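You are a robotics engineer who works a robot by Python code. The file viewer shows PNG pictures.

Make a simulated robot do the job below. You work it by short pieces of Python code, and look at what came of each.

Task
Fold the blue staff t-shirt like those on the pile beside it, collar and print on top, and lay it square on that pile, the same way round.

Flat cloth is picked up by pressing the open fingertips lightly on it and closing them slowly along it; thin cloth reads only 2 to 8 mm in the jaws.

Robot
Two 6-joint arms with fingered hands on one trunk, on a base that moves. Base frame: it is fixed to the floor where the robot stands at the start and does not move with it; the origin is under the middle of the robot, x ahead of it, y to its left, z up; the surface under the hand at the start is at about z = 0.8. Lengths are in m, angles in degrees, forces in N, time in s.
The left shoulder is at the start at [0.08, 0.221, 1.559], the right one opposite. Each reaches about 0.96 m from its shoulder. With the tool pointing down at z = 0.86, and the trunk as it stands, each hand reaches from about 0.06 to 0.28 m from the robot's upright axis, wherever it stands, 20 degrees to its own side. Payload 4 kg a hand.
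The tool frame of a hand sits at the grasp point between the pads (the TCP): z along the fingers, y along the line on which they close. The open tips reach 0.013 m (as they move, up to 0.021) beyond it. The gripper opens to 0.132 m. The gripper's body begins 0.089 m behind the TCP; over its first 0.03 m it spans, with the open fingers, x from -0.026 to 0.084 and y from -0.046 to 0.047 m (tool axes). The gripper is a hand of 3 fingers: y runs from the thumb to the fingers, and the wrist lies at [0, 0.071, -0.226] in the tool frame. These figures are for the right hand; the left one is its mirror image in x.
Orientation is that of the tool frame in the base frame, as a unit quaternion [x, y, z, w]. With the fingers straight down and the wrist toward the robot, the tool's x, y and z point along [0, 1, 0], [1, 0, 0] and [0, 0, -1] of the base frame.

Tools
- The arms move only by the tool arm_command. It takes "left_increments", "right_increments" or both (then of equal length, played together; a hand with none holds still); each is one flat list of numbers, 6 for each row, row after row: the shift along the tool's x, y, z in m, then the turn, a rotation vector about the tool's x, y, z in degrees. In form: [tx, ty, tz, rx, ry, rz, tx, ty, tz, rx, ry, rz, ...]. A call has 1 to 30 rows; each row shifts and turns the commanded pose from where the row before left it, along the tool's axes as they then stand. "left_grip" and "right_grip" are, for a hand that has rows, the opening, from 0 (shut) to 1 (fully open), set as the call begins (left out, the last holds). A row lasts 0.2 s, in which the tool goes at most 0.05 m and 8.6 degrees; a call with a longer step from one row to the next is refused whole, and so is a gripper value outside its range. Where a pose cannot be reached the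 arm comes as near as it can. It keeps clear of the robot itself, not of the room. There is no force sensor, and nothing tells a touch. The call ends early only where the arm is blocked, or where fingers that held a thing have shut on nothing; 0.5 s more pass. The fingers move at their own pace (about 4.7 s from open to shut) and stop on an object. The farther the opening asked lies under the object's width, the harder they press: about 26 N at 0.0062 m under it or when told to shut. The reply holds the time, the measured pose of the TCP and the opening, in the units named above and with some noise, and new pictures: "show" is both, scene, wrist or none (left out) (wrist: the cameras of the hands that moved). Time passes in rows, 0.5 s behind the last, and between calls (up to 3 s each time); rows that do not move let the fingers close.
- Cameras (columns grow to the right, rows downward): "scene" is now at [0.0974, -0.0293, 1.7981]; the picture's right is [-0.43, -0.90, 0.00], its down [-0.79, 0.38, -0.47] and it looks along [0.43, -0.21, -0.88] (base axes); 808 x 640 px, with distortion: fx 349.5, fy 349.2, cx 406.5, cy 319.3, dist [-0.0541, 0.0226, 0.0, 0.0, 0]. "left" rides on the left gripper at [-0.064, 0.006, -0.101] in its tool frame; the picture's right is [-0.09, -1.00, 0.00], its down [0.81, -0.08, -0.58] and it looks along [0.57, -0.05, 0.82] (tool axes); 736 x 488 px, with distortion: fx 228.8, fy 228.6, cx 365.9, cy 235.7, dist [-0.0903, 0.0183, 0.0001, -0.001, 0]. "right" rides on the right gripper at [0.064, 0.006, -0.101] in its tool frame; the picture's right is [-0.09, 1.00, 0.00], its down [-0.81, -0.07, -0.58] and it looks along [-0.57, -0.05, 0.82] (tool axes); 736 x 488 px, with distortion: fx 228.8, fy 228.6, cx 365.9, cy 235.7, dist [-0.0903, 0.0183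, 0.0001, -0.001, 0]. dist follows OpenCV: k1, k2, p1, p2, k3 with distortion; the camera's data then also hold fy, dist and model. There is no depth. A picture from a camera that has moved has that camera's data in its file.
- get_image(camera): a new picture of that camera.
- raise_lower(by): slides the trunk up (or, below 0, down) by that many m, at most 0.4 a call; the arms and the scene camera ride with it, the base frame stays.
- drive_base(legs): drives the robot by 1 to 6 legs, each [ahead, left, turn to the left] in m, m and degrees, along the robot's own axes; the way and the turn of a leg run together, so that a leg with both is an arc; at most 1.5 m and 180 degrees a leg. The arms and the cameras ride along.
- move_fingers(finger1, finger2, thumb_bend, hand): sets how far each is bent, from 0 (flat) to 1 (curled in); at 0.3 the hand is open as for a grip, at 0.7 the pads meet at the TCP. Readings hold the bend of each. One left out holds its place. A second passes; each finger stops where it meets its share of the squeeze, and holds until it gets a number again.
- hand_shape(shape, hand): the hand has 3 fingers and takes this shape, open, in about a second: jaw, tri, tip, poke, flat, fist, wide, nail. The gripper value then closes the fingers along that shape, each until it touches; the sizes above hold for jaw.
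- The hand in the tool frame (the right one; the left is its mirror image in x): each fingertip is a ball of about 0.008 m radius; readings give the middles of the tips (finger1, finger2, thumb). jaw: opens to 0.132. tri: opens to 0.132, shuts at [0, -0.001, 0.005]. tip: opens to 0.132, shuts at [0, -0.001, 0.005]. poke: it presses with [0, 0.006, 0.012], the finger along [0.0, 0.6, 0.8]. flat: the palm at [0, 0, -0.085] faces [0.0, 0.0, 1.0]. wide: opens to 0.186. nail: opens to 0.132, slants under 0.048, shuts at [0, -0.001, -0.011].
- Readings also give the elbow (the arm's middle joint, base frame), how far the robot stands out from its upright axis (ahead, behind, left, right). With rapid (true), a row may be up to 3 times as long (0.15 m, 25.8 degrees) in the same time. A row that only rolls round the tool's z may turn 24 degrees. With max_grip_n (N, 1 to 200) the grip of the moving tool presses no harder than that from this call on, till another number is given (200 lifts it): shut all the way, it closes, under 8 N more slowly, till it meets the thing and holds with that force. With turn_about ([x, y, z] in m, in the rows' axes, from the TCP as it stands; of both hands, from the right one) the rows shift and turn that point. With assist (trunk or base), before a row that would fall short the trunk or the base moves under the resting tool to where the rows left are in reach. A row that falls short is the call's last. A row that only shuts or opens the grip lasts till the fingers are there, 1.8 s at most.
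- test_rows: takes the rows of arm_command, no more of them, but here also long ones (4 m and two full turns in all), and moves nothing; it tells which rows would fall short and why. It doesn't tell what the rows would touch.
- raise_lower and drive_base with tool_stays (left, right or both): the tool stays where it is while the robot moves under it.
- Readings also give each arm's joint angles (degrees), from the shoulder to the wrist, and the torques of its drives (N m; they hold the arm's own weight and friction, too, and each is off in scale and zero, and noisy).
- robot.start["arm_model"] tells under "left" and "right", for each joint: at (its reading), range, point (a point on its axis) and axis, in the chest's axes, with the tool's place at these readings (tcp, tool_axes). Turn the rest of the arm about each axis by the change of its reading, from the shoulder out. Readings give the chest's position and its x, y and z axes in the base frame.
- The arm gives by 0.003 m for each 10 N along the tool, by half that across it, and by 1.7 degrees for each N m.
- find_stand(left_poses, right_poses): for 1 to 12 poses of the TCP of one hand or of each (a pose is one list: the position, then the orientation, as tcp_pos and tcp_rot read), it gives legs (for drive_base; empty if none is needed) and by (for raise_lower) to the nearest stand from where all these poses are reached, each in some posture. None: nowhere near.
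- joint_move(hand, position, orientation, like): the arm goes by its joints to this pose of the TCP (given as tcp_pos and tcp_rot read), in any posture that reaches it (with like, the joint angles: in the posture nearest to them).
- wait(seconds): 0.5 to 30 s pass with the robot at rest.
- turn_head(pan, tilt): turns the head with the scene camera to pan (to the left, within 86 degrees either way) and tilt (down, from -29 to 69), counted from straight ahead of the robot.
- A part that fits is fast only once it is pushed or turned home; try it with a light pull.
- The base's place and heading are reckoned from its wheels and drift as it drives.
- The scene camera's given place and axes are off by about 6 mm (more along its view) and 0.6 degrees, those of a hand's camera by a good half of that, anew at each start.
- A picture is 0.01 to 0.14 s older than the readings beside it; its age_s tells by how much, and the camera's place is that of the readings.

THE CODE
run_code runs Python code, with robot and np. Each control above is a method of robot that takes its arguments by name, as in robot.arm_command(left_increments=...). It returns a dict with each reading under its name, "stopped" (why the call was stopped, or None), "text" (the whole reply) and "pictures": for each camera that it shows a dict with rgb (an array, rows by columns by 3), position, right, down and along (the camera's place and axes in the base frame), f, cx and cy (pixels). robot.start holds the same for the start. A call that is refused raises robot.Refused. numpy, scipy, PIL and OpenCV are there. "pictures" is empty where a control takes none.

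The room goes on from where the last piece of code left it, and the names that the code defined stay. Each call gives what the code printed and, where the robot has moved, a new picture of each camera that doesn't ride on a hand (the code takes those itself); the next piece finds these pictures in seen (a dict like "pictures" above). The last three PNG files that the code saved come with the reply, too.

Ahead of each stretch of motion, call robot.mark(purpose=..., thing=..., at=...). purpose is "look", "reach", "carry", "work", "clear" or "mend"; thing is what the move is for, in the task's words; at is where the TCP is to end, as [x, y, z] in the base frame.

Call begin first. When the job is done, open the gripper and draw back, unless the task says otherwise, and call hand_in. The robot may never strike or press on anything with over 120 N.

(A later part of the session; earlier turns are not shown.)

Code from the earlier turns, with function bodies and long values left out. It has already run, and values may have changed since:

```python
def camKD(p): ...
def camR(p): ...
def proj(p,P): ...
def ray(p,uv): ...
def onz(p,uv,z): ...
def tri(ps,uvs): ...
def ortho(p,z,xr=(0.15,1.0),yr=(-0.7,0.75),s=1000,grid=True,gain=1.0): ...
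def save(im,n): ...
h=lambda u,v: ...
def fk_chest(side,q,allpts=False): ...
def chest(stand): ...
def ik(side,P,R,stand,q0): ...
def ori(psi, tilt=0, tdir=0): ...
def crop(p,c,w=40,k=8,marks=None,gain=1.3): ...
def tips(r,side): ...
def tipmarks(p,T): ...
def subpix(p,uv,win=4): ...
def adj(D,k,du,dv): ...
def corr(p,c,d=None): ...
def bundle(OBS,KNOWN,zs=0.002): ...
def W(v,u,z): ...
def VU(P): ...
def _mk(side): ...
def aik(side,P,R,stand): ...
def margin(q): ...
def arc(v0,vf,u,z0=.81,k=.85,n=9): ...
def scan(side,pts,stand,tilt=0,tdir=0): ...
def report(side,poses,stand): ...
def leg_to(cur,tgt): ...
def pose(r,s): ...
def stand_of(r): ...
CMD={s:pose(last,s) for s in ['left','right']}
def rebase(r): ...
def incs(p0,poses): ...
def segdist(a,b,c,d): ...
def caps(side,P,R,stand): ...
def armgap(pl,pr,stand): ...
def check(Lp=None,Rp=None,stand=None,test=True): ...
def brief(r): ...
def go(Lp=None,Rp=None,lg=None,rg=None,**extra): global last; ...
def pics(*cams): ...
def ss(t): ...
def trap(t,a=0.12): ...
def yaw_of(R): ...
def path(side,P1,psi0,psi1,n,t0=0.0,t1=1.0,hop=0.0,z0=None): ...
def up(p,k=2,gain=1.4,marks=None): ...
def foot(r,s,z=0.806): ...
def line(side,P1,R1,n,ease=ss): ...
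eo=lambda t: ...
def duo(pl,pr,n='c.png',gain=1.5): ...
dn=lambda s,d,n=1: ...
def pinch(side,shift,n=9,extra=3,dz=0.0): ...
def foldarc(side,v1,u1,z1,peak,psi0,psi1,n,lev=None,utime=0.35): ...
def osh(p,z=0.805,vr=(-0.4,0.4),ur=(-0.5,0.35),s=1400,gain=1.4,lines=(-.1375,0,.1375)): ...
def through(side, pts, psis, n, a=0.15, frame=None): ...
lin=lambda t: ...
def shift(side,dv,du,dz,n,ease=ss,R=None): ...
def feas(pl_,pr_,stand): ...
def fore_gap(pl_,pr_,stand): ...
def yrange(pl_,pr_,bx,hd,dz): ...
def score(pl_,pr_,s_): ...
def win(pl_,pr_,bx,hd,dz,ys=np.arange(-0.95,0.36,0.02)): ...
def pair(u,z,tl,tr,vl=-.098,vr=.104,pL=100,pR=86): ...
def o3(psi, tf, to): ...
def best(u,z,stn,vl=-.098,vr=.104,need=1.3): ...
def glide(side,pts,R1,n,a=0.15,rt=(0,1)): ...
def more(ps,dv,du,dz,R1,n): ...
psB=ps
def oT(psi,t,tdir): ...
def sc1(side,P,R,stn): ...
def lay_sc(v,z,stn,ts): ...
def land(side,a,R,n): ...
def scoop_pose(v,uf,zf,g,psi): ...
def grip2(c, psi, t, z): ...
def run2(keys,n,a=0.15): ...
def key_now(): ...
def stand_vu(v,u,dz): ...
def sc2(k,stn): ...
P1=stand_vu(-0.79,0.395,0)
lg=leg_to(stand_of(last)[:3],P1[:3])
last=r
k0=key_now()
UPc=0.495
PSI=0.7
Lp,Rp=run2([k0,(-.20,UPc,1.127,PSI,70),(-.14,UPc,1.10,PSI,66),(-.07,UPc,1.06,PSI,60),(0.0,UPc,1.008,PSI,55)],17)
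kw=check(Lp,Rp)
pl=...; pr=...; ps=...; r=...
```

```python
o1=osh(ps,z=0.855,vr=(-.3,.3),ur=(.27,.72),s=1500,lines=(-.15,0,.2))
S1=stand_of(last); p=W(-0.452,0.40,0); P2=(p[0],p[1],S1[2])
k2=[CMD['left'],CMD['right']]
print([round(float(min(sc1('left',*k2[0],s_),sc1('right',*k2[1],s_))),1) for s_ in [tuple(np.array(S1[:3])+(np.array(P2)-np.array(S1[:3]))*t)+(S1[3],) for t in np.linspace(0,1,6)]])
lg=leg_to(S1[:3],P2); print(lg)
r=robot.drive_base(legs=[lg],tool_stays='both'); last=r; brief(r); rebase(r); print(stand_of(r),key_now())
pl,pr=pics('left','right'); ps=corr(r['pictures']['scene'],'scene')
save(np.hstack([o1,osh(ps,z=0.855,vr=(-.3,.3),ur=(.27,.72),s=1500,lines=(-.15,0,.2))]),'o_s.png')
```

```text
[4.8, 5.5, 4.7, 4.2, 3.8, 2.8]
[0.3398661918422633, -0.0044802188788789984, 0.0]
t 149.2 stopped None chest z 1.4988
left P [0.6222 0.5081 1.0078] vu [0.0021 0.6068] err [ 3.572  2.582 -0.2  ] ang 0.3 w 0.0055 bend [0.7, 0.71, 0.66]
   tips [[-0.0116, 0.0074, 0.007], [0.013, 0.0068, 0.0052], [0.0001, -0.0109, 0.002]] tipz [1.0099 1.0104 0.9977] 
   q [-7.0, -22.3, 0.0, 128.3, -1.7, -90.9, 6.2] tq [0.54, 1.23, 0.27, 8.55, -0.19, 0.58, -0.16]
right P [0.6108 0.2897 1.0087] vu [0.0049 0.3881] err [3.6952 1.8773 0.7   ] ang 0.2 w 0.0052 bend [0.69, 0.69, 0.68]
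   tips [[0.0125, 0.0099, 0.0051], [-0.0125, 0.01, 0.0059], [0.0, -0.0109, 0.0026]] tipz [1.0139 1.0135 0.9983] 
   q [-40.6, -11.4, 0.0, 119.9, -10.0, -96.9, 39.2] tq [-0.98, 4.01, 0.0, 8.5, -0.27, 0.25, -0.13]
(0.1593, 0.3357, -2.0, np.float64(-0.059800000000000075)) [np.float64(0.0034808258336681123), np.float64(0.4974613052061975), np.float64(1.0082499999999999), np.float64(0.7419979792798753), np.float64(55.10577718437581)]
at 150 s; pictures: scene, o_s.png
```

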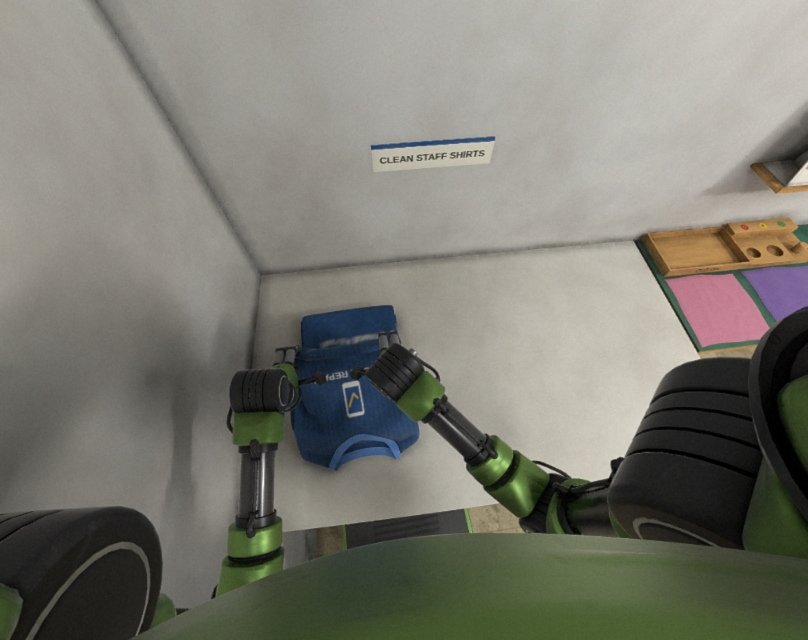

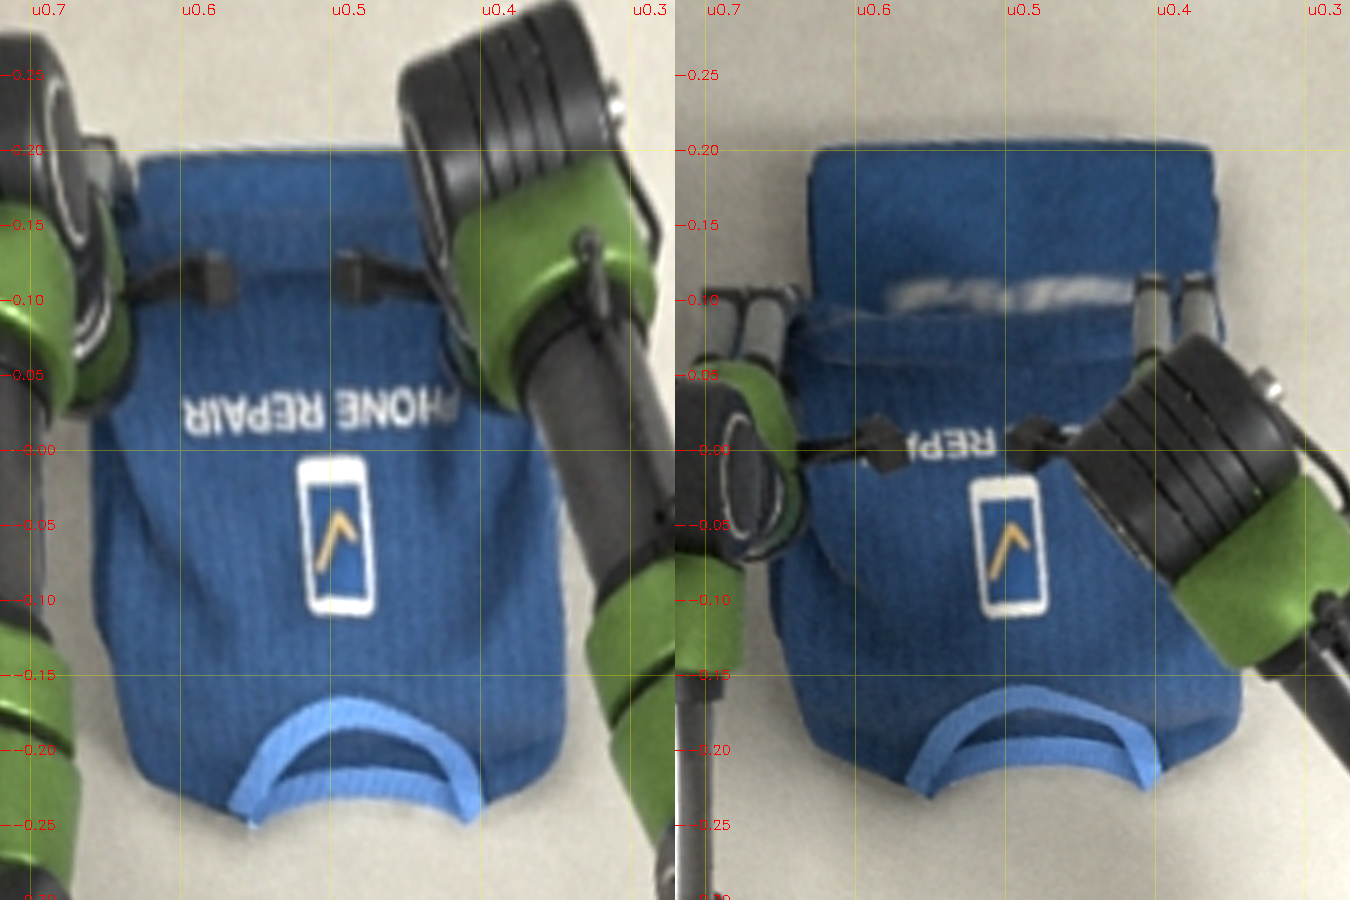

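```python
k0=key_now(); UPc=0.497
Lp,Rp=run2([k0,(.06,UPc,.962,PSI,44),(.115,UPc,.915,PSI,30),(.158,UPc,.889,PSI,20)],14,a=0.25)
kw=check(Lp,Rp)
if robot.test_rows(**kw)['text'].startswith('every row'):
    r=go(Lp,Rp)
    pl,pr,ps=pics('left','right','scene'); save(np.vstack([up(pl,1.5,1.3),up(pr,1.5,1.3)]),'c.png')
    save(np.hstack([osh(p,z=z,vr=(-.25,.28),ur=(.27,.72),s=1600,lines=(-.15,0,.2)) for p,z in ((ps,.865),(psB,.852))]),'o_s.png')
```

```text
left 14 rows; max step 0.019 m 3.7 deg; marg 6(j5) jump 8 D 0.642 elbz 1.12 min|q6| 91
right 14 rows; max step 0.019 m 3.7 deg; marg 9(j5) jump 8 D 0.664 elbz 1.12 min|q6| 97
arm gap 0.040
every row is in reach
left fingertips at the last pose, as now bent (base frame): [[0.785, 0.485, 0.885], [0.786, 0.509, 0.886], [0.767, 0.498, 0.883]]
right fingertips at the last pose, as now bent (base frame): [[0.777, 0.291, 0.887], [0.776, 0.267, 0.886], [0.756, 0.28, 0.882]]
t 156.6 stopped None chest z 1.4988
left P [0.7758 0.4976 0.8893] vu [0.156  0.6063] err [-0.6235  0.3649  0.3   ] ang 0.4 w 0.0055 bend [0.71, 0.71, 0.66]
   tips [[-0.0126, 0.0064, 0.0048], [0.012, 0.006, 0.0051], [-0.0004, -0.0122, 0.0019]] tipz [0.8869 0.8866 0.8833] 
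   q [-4.0, 22.0, 0.0, 67.9, 0.9, -109.8, 3.6] tq [-0.03, 14.19, 0.65, 7.37, -0.24, 0.27, -0.04]
right P [0.7641 0.2798 0.8892] vu [0.1585 0.3882] err [-0.8002  0.2602  0.2   ] ang 0.3 w 0.0055 bend [0.69, 0.69, 0.67]
   tips [[0.0125, 0.0099, 0.0051], [-0.011, 0.009, 0.0064], [0.0, -0.0109, 0.0026]] tipz [0.8878 0.8862 0.8831] 
   q [-20.2, 27.6, 0.0, 59.1, 7.4, -105.4, 21.7] tq [-0.1, 16.52, 0.56, 6.68, -0.03, 0.22, -0.2]
at 157 s; pictures: scene, c.png, o_s.png
```

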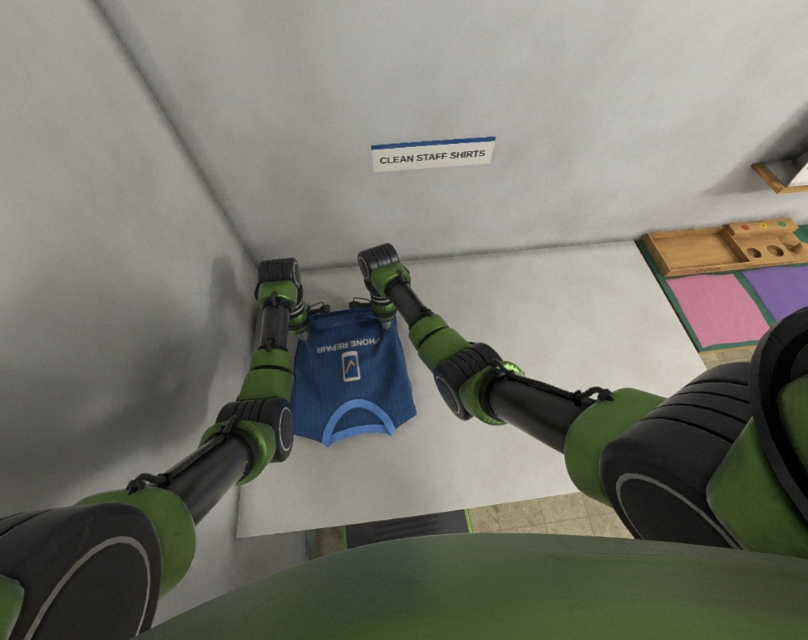

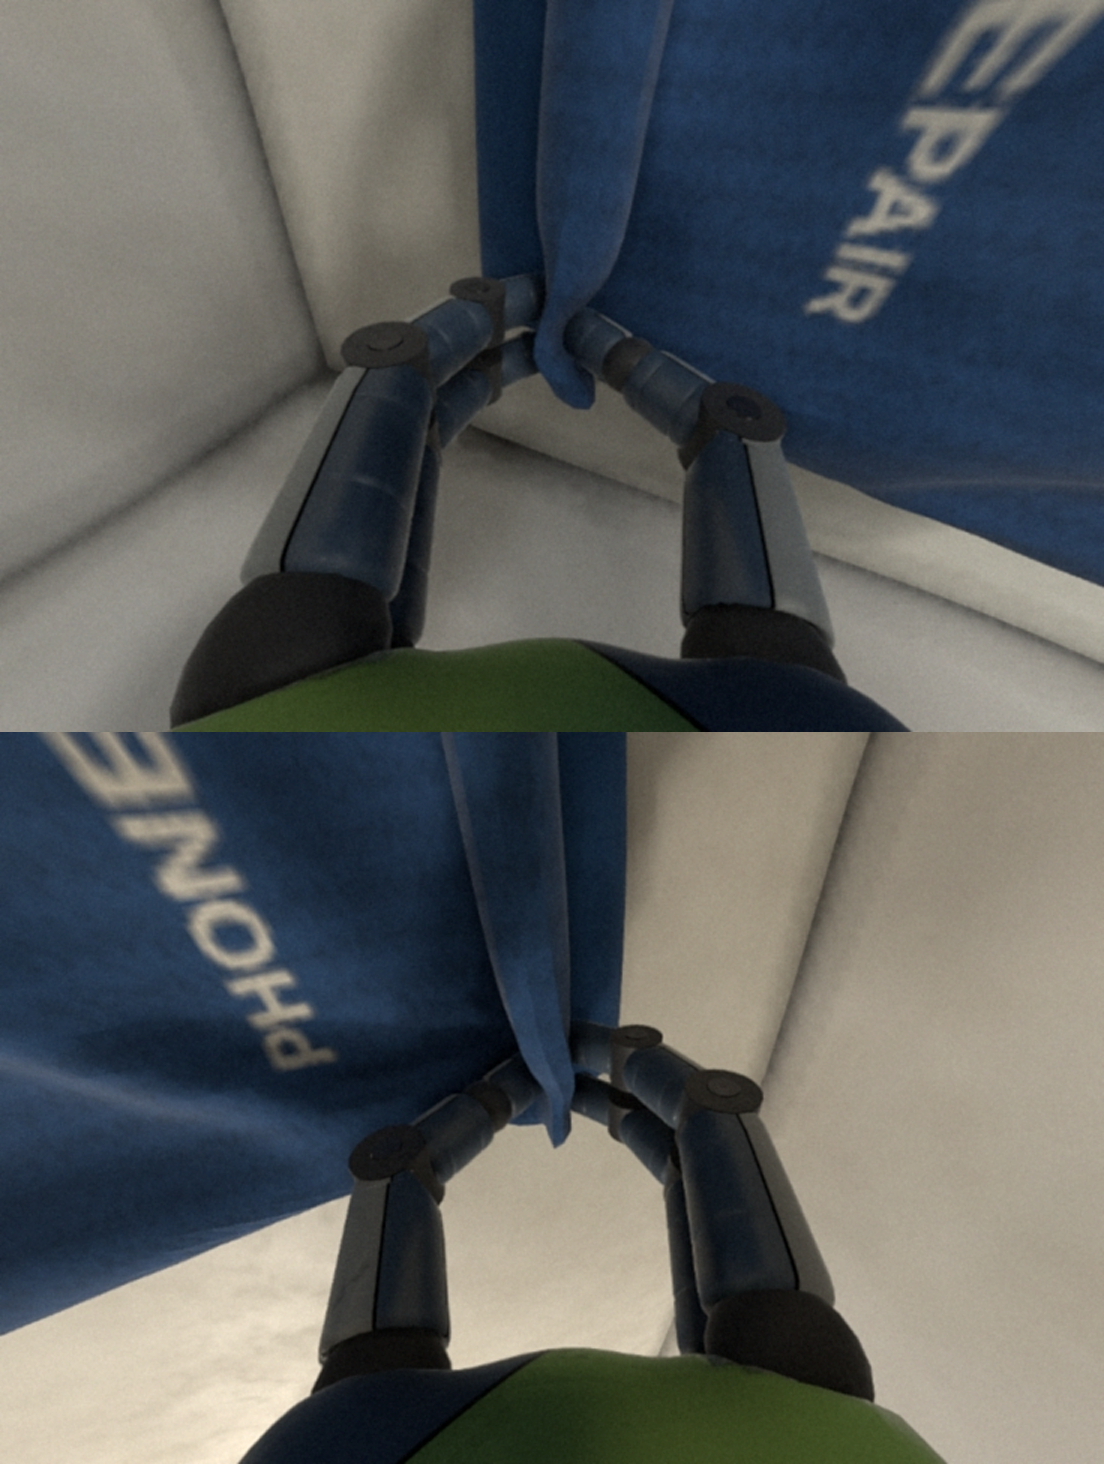

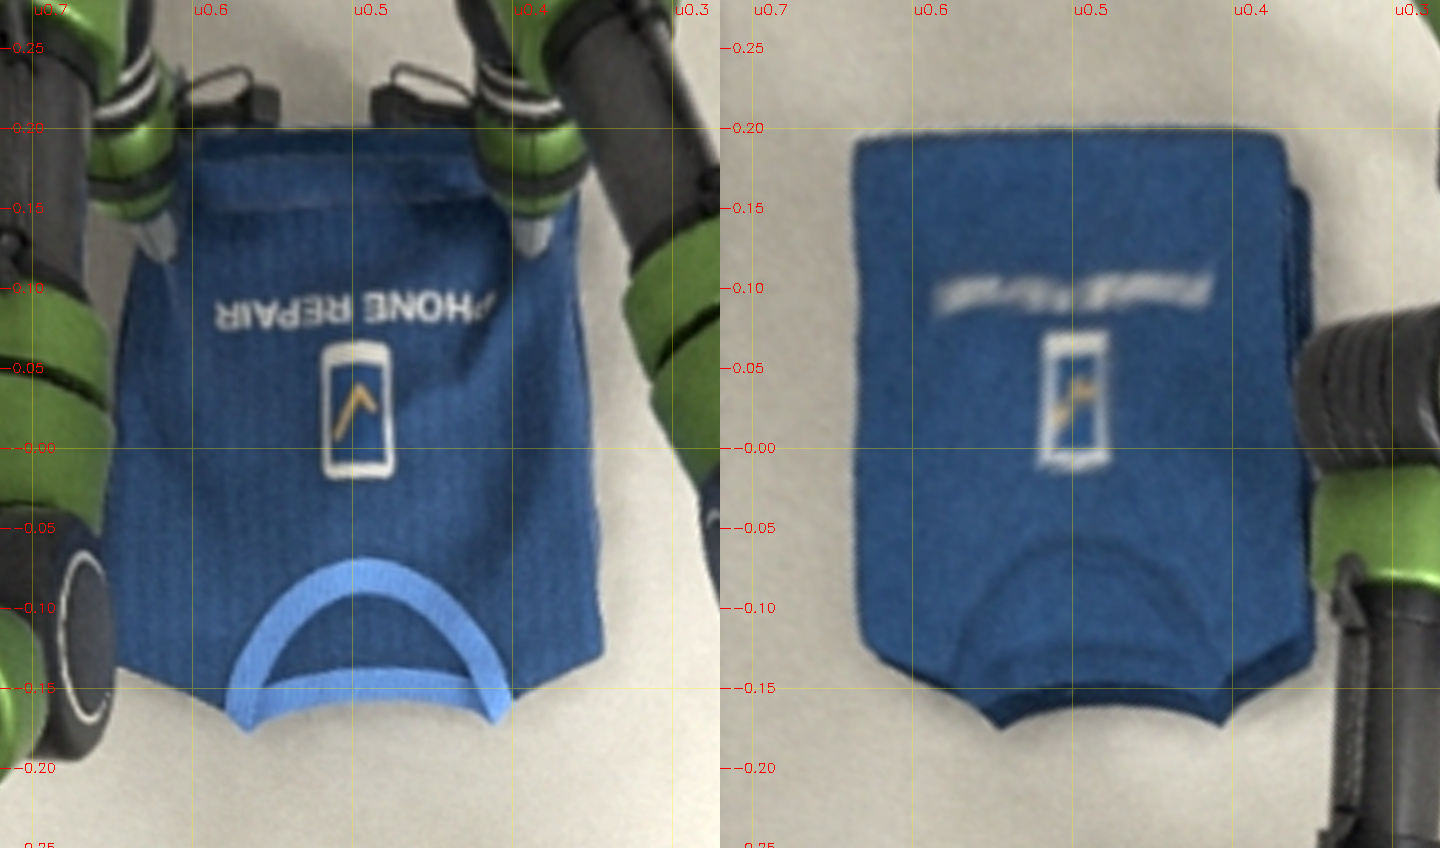

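```python
k0=key_now()
Lp,Rp=run2([k0,(.175,UPc,.885,PSI,19)],4,a=0.4)
r=go(Lp,Rp)
Lp=shift('left',0.020,0,0.005,7,lin); Rp=shift('right',0.020,0,0.005,7,lin)
kw=check(Lp,Rp)
robot.mark(purpose='clear',thing='folded blue t-shirt on the pile',at=list(Lp[-1][0]))
r=go(Lp,Rp,0.045/.132,0.045/.132); print(VU(tips(r,'left')),VU(tips(r,'right')))
pl,pr,ps=pics('left','right','scene'); save(np.vstack([up(pl,1.5,1.6),up(pr,1.5,1.6)]),'c.png')
save(np.hstack([osh(p,z=z,vr=(-.25,.28),ur=(.27,.72),s=1600,lines=(-.15,0,.2)) for p,z in ((ps,.868),(psB,.852))]),'o_s.png')
```

```text
t 161.7 stopped None chest z 1.4988
left P [0.7929 0.4967 0.8858] vu [0.1731 0.6065] err [-0.4874  0.5709  0.8   ] ang 0.2 w 0.0055 bend [0.71, 0.71, 0.66]
   tips [[-0.0126, 0.0064, 0.0048], [0.012, 0.006, 0.0051], [-0.0004, -0.0122, 0.0019]] tipz [0.8833 0.8829 0.8801] 
   q [-3.7, 26.3, 0.0, 60.6, 0.9, -107.9, 2.8] tq [0.51, 15.04, 0.55, 6.67, -0.22, 0.52, -0.1]
right P [0.7811 0.2788 0.8862] vu [0.1755 0.3883] err [-0.7642  0.3661  1.2   ] ang 0.5 w 0.0055 bend [0.69, 0.69, 0.67]
   tips [[0.0125, 0.0099, 0.0051], [-0.011, 0.009, 0.0064], [0.0, -0.0109, 0.0026]] tipz [0.8845 0.883  0.8803] 
   q [-19.3, 32.4, 0.0, 50.6, 7.6, -103.0, 20.4] tq [-0.69, 17.65, 0.09, 5.79, -0.24, 0.57, -0.16]
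left 7 rows; max step 0.003 m 0.0 deg; marg 8(j5) jump 1 D 0.675 elbz 1.18 min|q6| 105
right 7 rows; max step 0.003 m 0.0 deg; marg 13(j5) jump 1 D 0.696 elbz 1.20 min|q6| 100
arm gap 0.040
every row is in reach
left fingertips at the last pose, as now bent (base frame): [[0.82, 0.483, 0.887], [0.821, 0.507, 0.887], [0.803, 0.496, 0.884]]
right fingertips at the last pose, as now bent (base frame): [[0.814, 0.289, 0.887], [0.812, 0.265, 0.886], [0.792, 0.278, 0.882]]
t 164.0 stopped None chest z 1.4988
left P [0.8124 0.4954 0.8925] vu [0.1927 0.6065] err [-0.9451  0.572   2.5   ] ang 0.3 w 0.0493 bend [0.56, 0.56, 0.55]
   tips [[-0.0125, 0.0313, 0.0051], [0.0117, 0.0307, 0.0047], [0.0001, -0.0364, 0.0048]] tipz [0.8977 0.8979 0.8763] 
   q [-3.6, 30.4, 0.0, 55.1, 1.0, -106.7, 2.7] tq [0.43, 13.64, 0.18, 5.26, -0.19, 0.56, -0.11]
right P [0.8005 0.2777 0.8917] vu [0.195  0.3885] err [-1.3219  0.5672  1.7   ] ang 0.5 w 0.0497 bend [0.56, 0.56, 0.54]
   tips [[0.0116, 0.0309, 0.0052], [-0.0118, 0.0304, 0.0041], [-0.0002, -0.0363, 0.0047]] tipz [0.8965 0.8975 0.8757] 
   q [-18.7, 37.1, 0.0, 43.4, 7.1, -100.8, 19.7] tq [-1.05, 16.05, 0.45, 5.17, -0.3, 0.23, -0.23]
[[0.2241 0.5943]
 [0.2232 0.6185]
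 [0.1598 0.6063]] [[0.2258 0.4005]
 [0.2253 0.3771]
 [0.162  0.3878]]
at 164 s; pictures: scene, c.png, o_s.png
```

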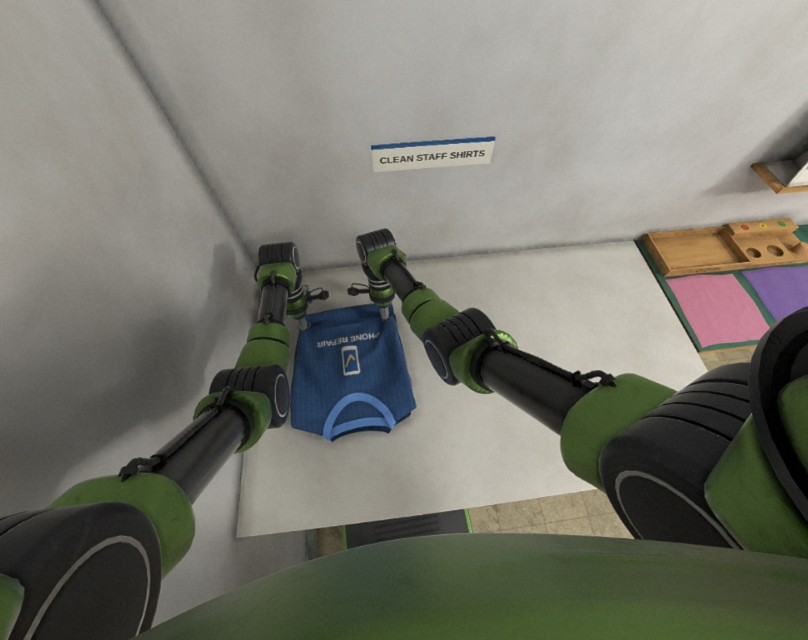

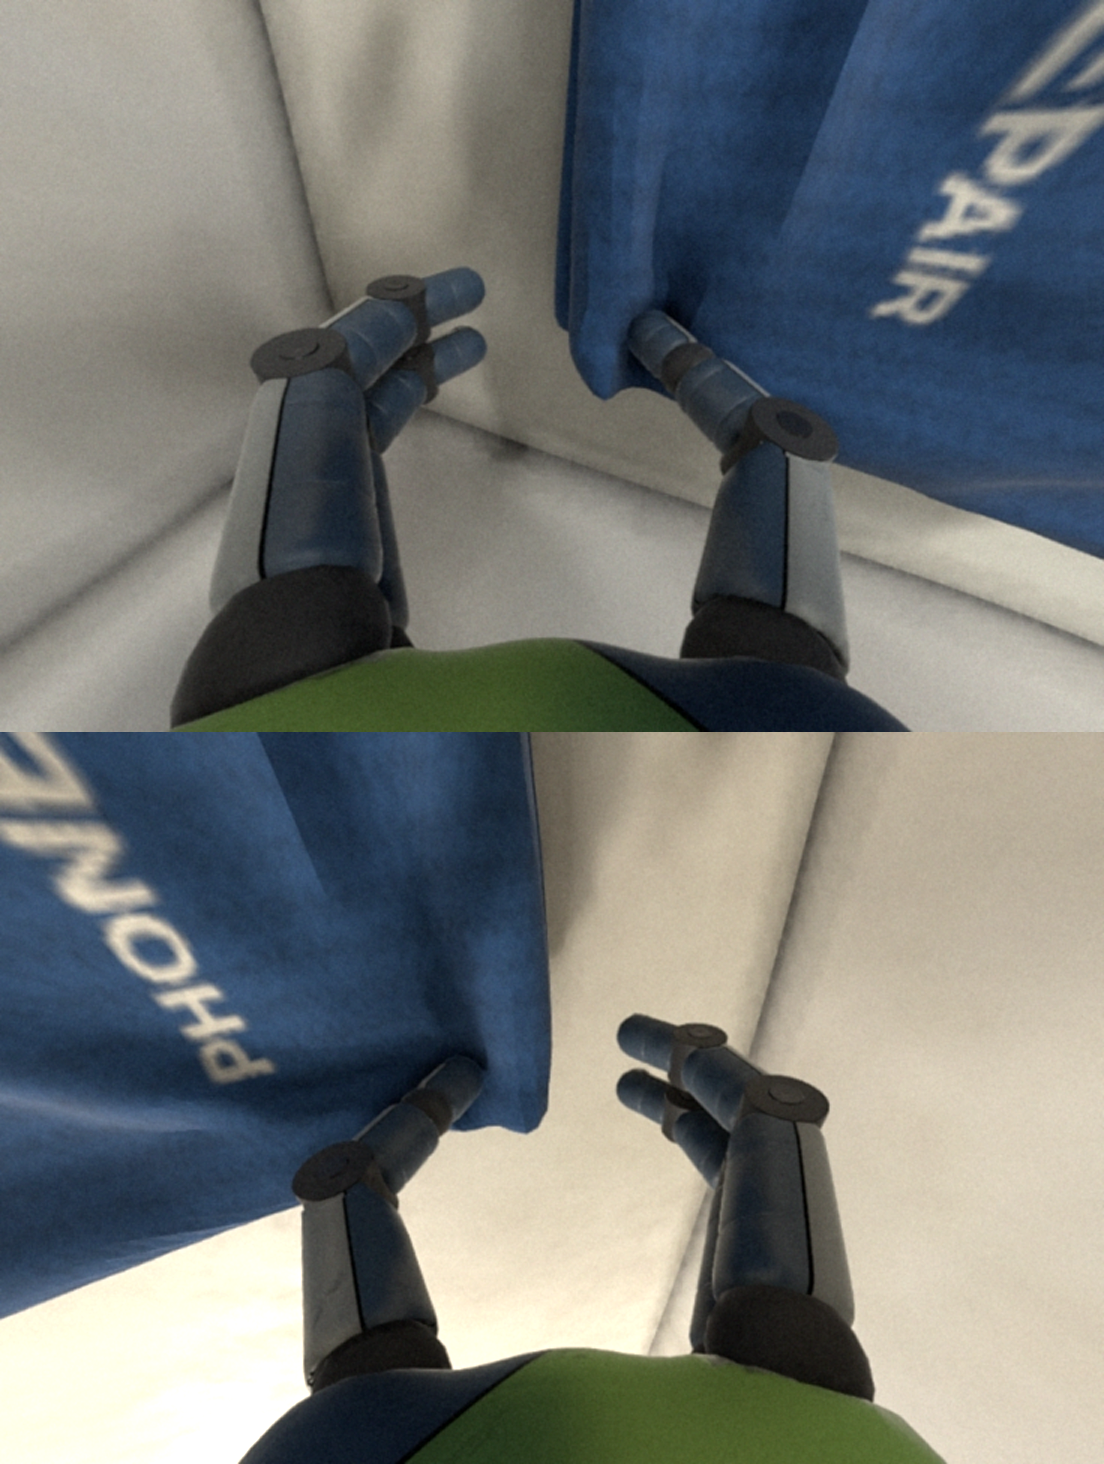

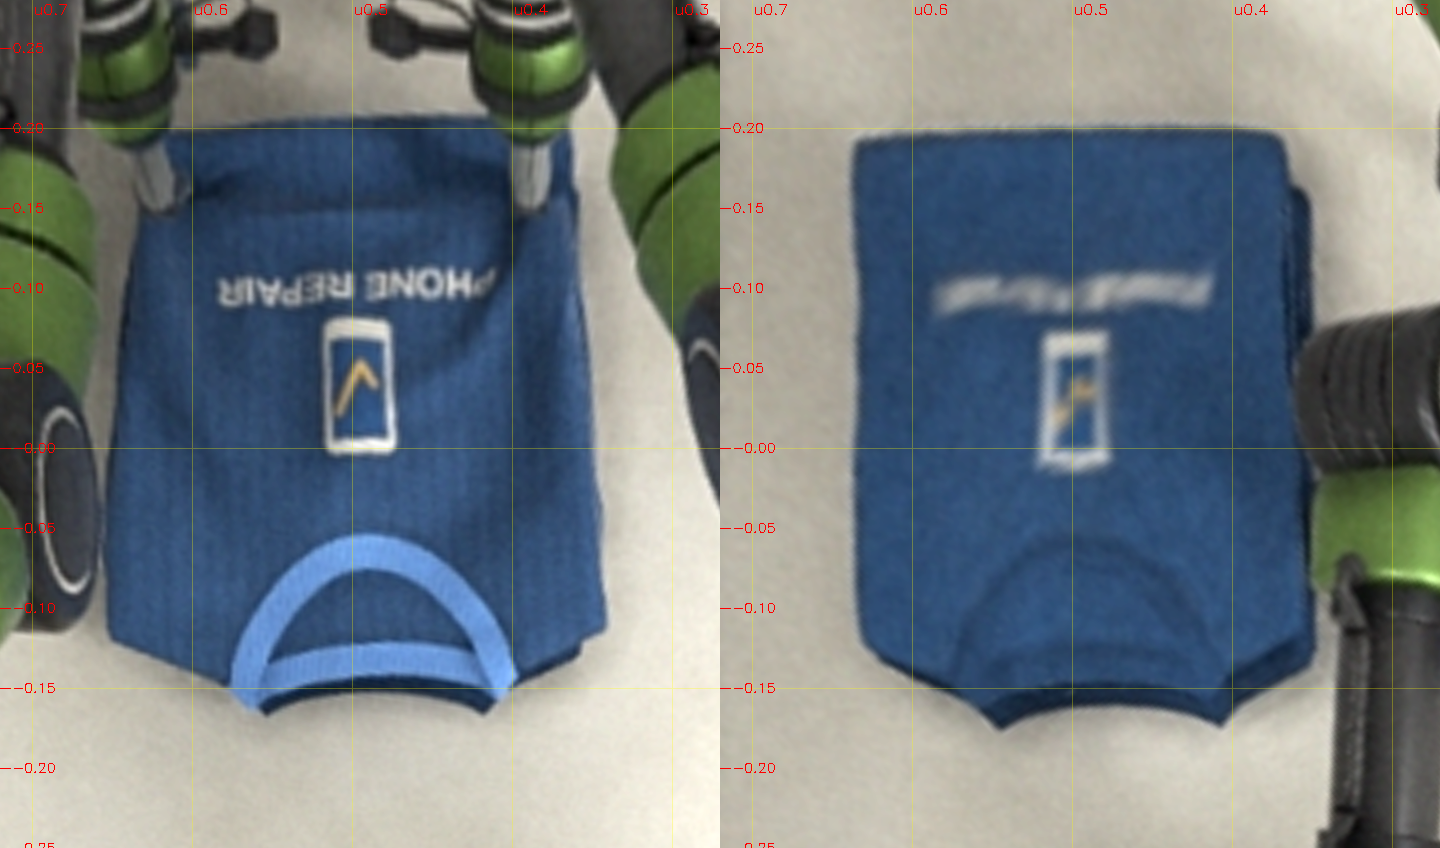

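```python
k0=key_now()
Lp,Rp=run2([k0,(.19,UPc,.925,PSI,27),(.13,UPc,.965,PSI,38),(0.0,UPc,.975,PSI,45)],12,a=0.25)
kw=check(Lp,Rp)
robot.mark(purpose='clear',thing='folded blue t-shirt on the pile',at=list(Lp[-1][0]))
r=go(Lp[:6],Rp[:6]); plD,prD,psD=pics('left','right','scene')
save(np.vstack([up(plD,1.5,1.6),up(prD,1.5,1.6)]),'c.png')
save(np.hstack([osh(p,z=z,vr=(-.25,.28),ur=(.27,.72),s=1600,lines=(-.15,0,.2)) for p,z in ((psD,.868),(psB,.852))]),'o_s.png')
restL,restR=Lp[6:],Rp[6:]
```

```text
left 12 rows; max step 0.030 m 4.7 deg; marg 7(j5) jump 11 D 0.675 elbz 1.12 min|q6| 101
right 12 rows; max step 0.030 m 4.7 deg; marg 9(j5) jump 11 D 0.696 elbz 1.12 min|q6| 100
arm gap 0.040
every row is in reach
left fingertips at the last pose, as now bent (base frame): [[0.643, 0.494, 0.992], [0.645, 0.518, 0.992], [0.597, 0.509, 0.945]]
right fingertips at the last pose, as now bent (base frame): [[0.633, 0.301, 0.992], [0.632, 0.277, 0.992], [0.585, 0.292, 0.945]]
t 166.6 stopped None chest z 1.4988
left P [0.7406 0.5001 0.9659] vu [0.1207 0.6065] err [-0.4355  0.5579 -0.279 ] ang 0.3 w 0.0459 bend [0.56, 0.56, 0.56]
   tips [[-0.0125, 0.0313, 0.0051], [0.0117, 0.0307, 0.0047], [0.0004, -0.0309, 0.0042]] tipz [0.9813 0.9813 0.9434] 
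   q [-4.5, 4.8, 0.0, 101.5, -0.1, -107.8, 3.5] tq [-0.53, 8.61, 0.54, 8.41, 0.03, 0.11, -0.15]
right P [0.73   0.2819 0.9652] vu [0.1244 0.3881] err [ 0.4877  0.0531 -0.979 ] ang 0.1 w 0.0449 bend [0.56, 0.56, 0.57]
   tips [[0.0116, 0.0309, 0.0052], [-0.0118, 0.0304, 0.0041], [0.0002, -0.0309, 0.0044]] tipz [0.9805 0.981  0.9424] 
   q [-25.4, 10.5, 0.0, 94.1, 0.5, -105.6, 26.3] tq [-1.62, 11.87, 0.46, 6.66, 0.15, 0.04, -0.19]
at 167 s; pictures: scene, c.png, o_s.png
```

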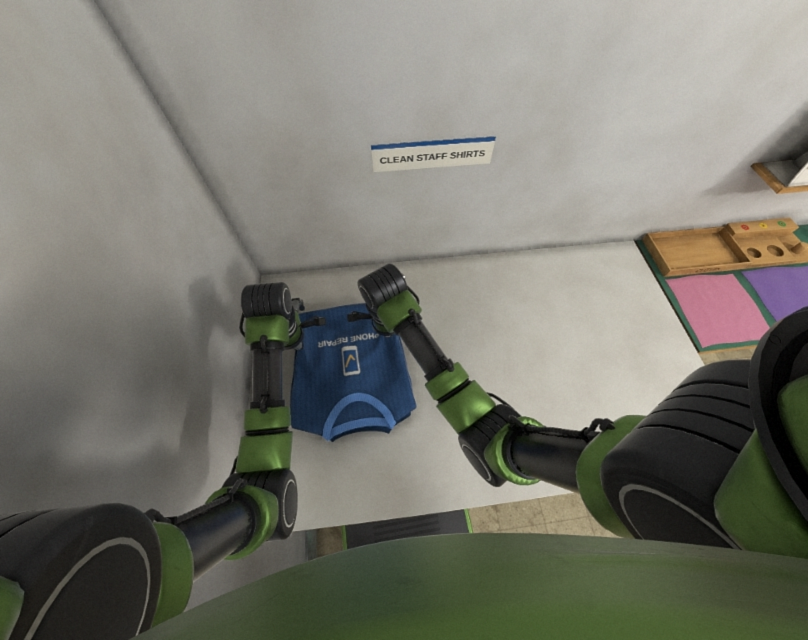

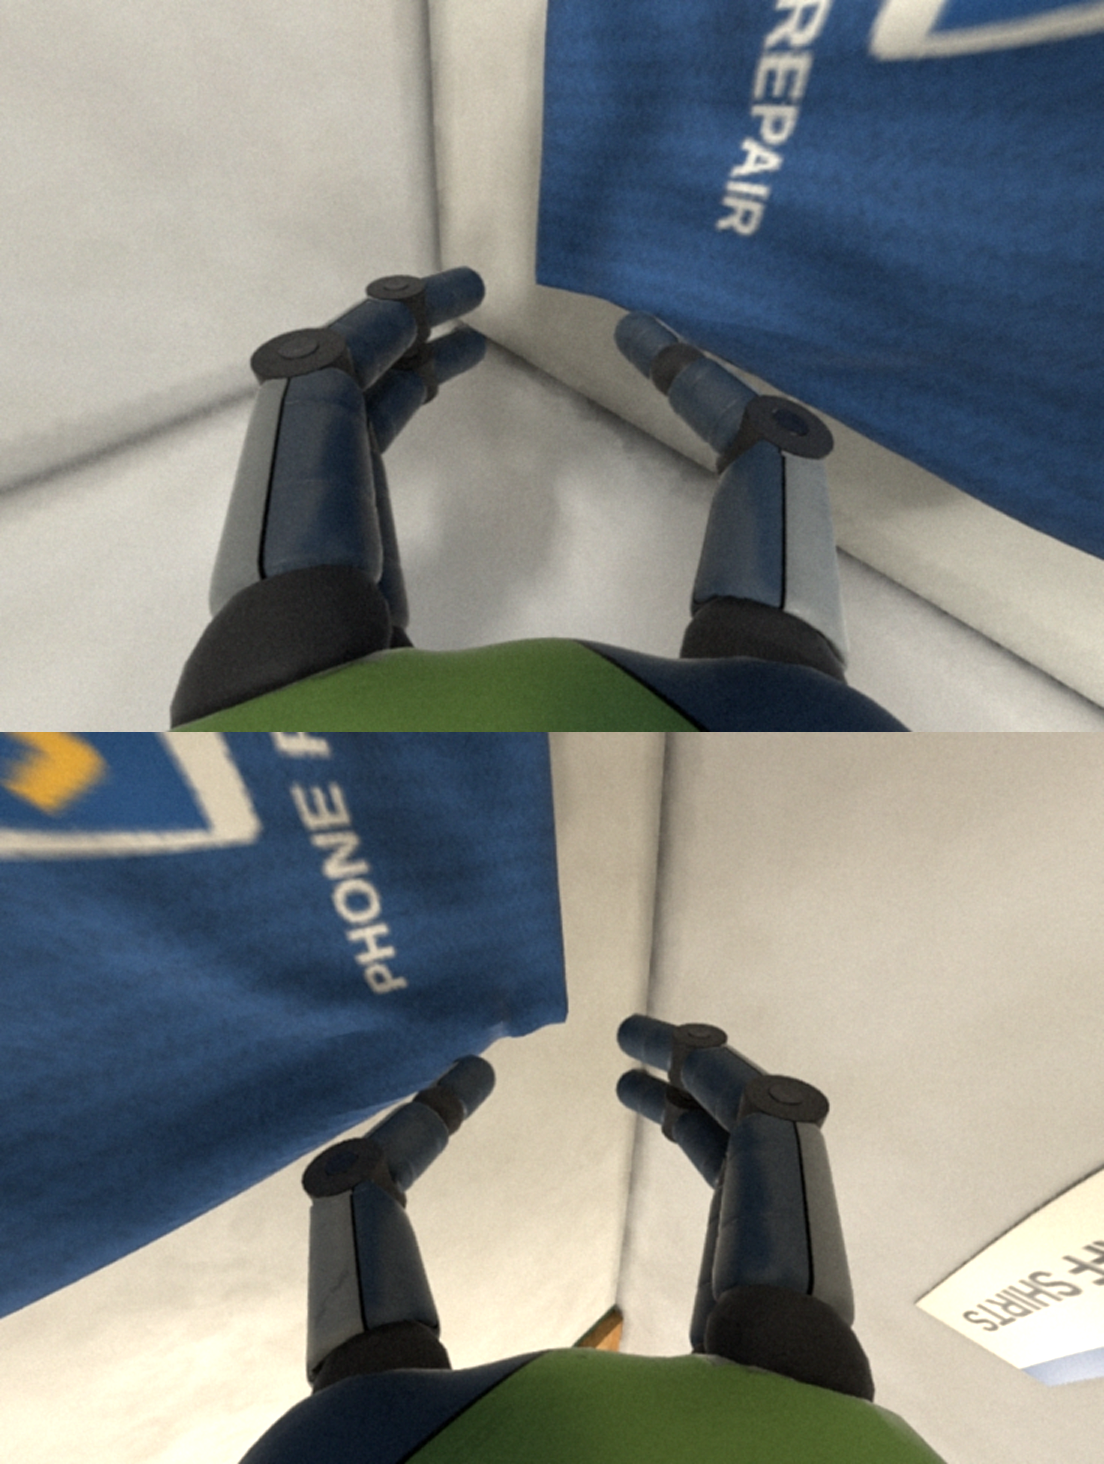

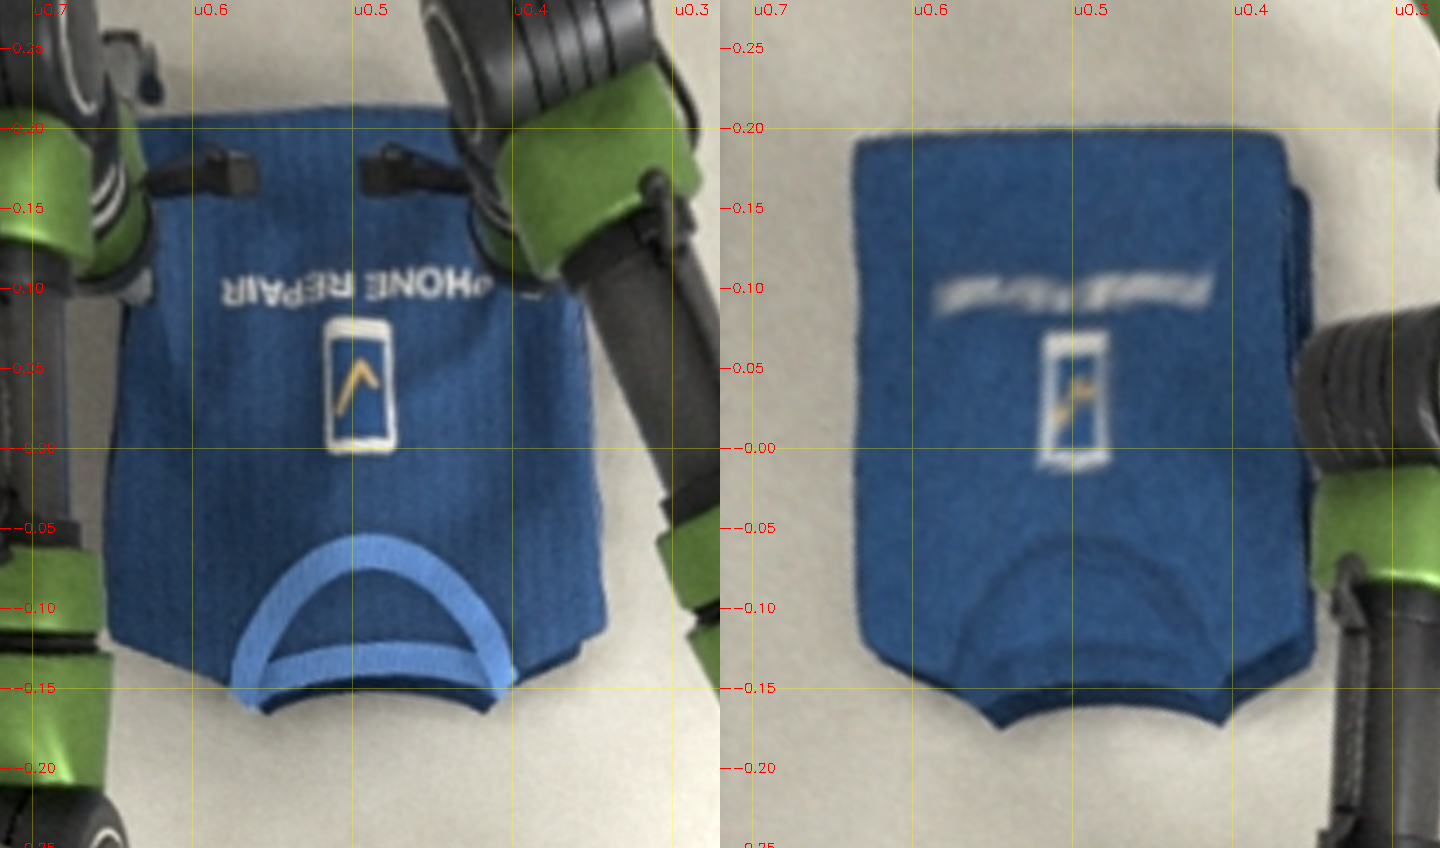

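```python
pl,pr,ps=pics('left','right','scene')
save(ps['rgb'],'s.png'); save(pl['rgb'],'l.png'); save(pr['rgb'],'r.png')
```

```text
at 167 s; pictures: s.png, l.png, r.png
```

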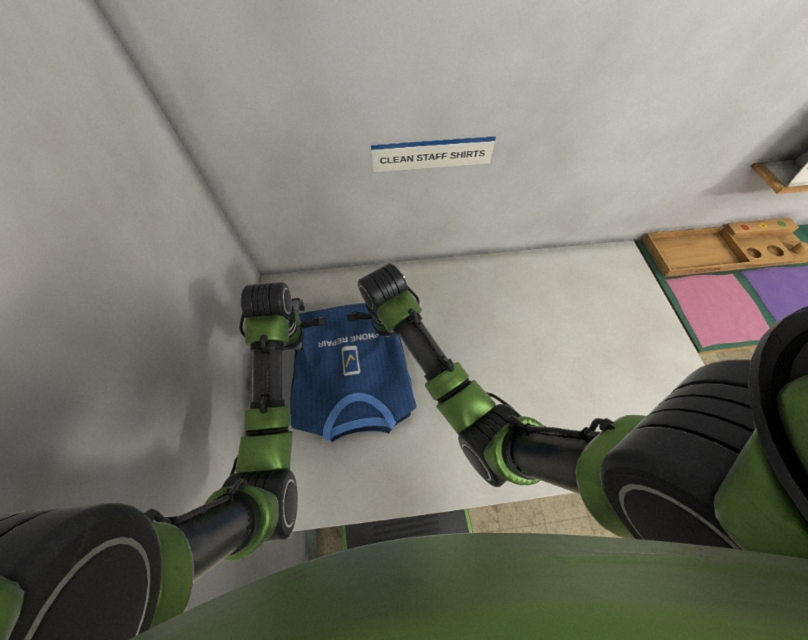

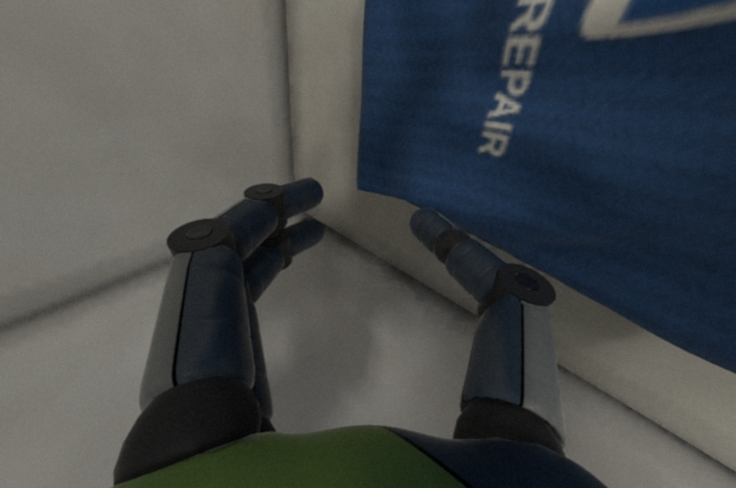

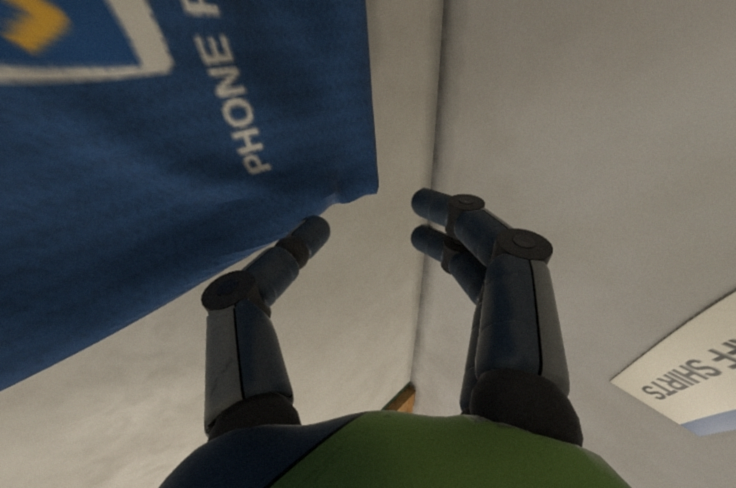

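```python
a=osh(ps,0.868,vr=(-0.25,0.28),ur=(0.27,0.73),s=1600,gain=1.7,lines=(-.147,0.203))
b=osh(psB,0.852,vr=(-0.25,0.28),ur=(0.27,0.73),s=1600,gain=1.7,lines=(-.147,0.203))
save(np.hstack([a,b]),'cmp.png')
c=up(ps,6,1.8)[280*6:460*6,270*6:440*6]
save(c,'zoom.png')
print(ps['position'],psB['position'])
for n in ('plD','prD','psD'):
    print(n, globals()[n]['position'])
save(np.hstack([up(plD,1,1.8),up(prD,1,1.8)]),'D.png')
```

```text
[0.2653 0.3204 1.7362] [0.1763 0.0453 1.7059]
plD [0.6812 0.4411 1.0474]
prD [0.6717 0.3544 1.0494]
psD [0.2653 0.3204 1.7362]
at 167 s; pictures: cmp.png, zoom.png, D.png
```

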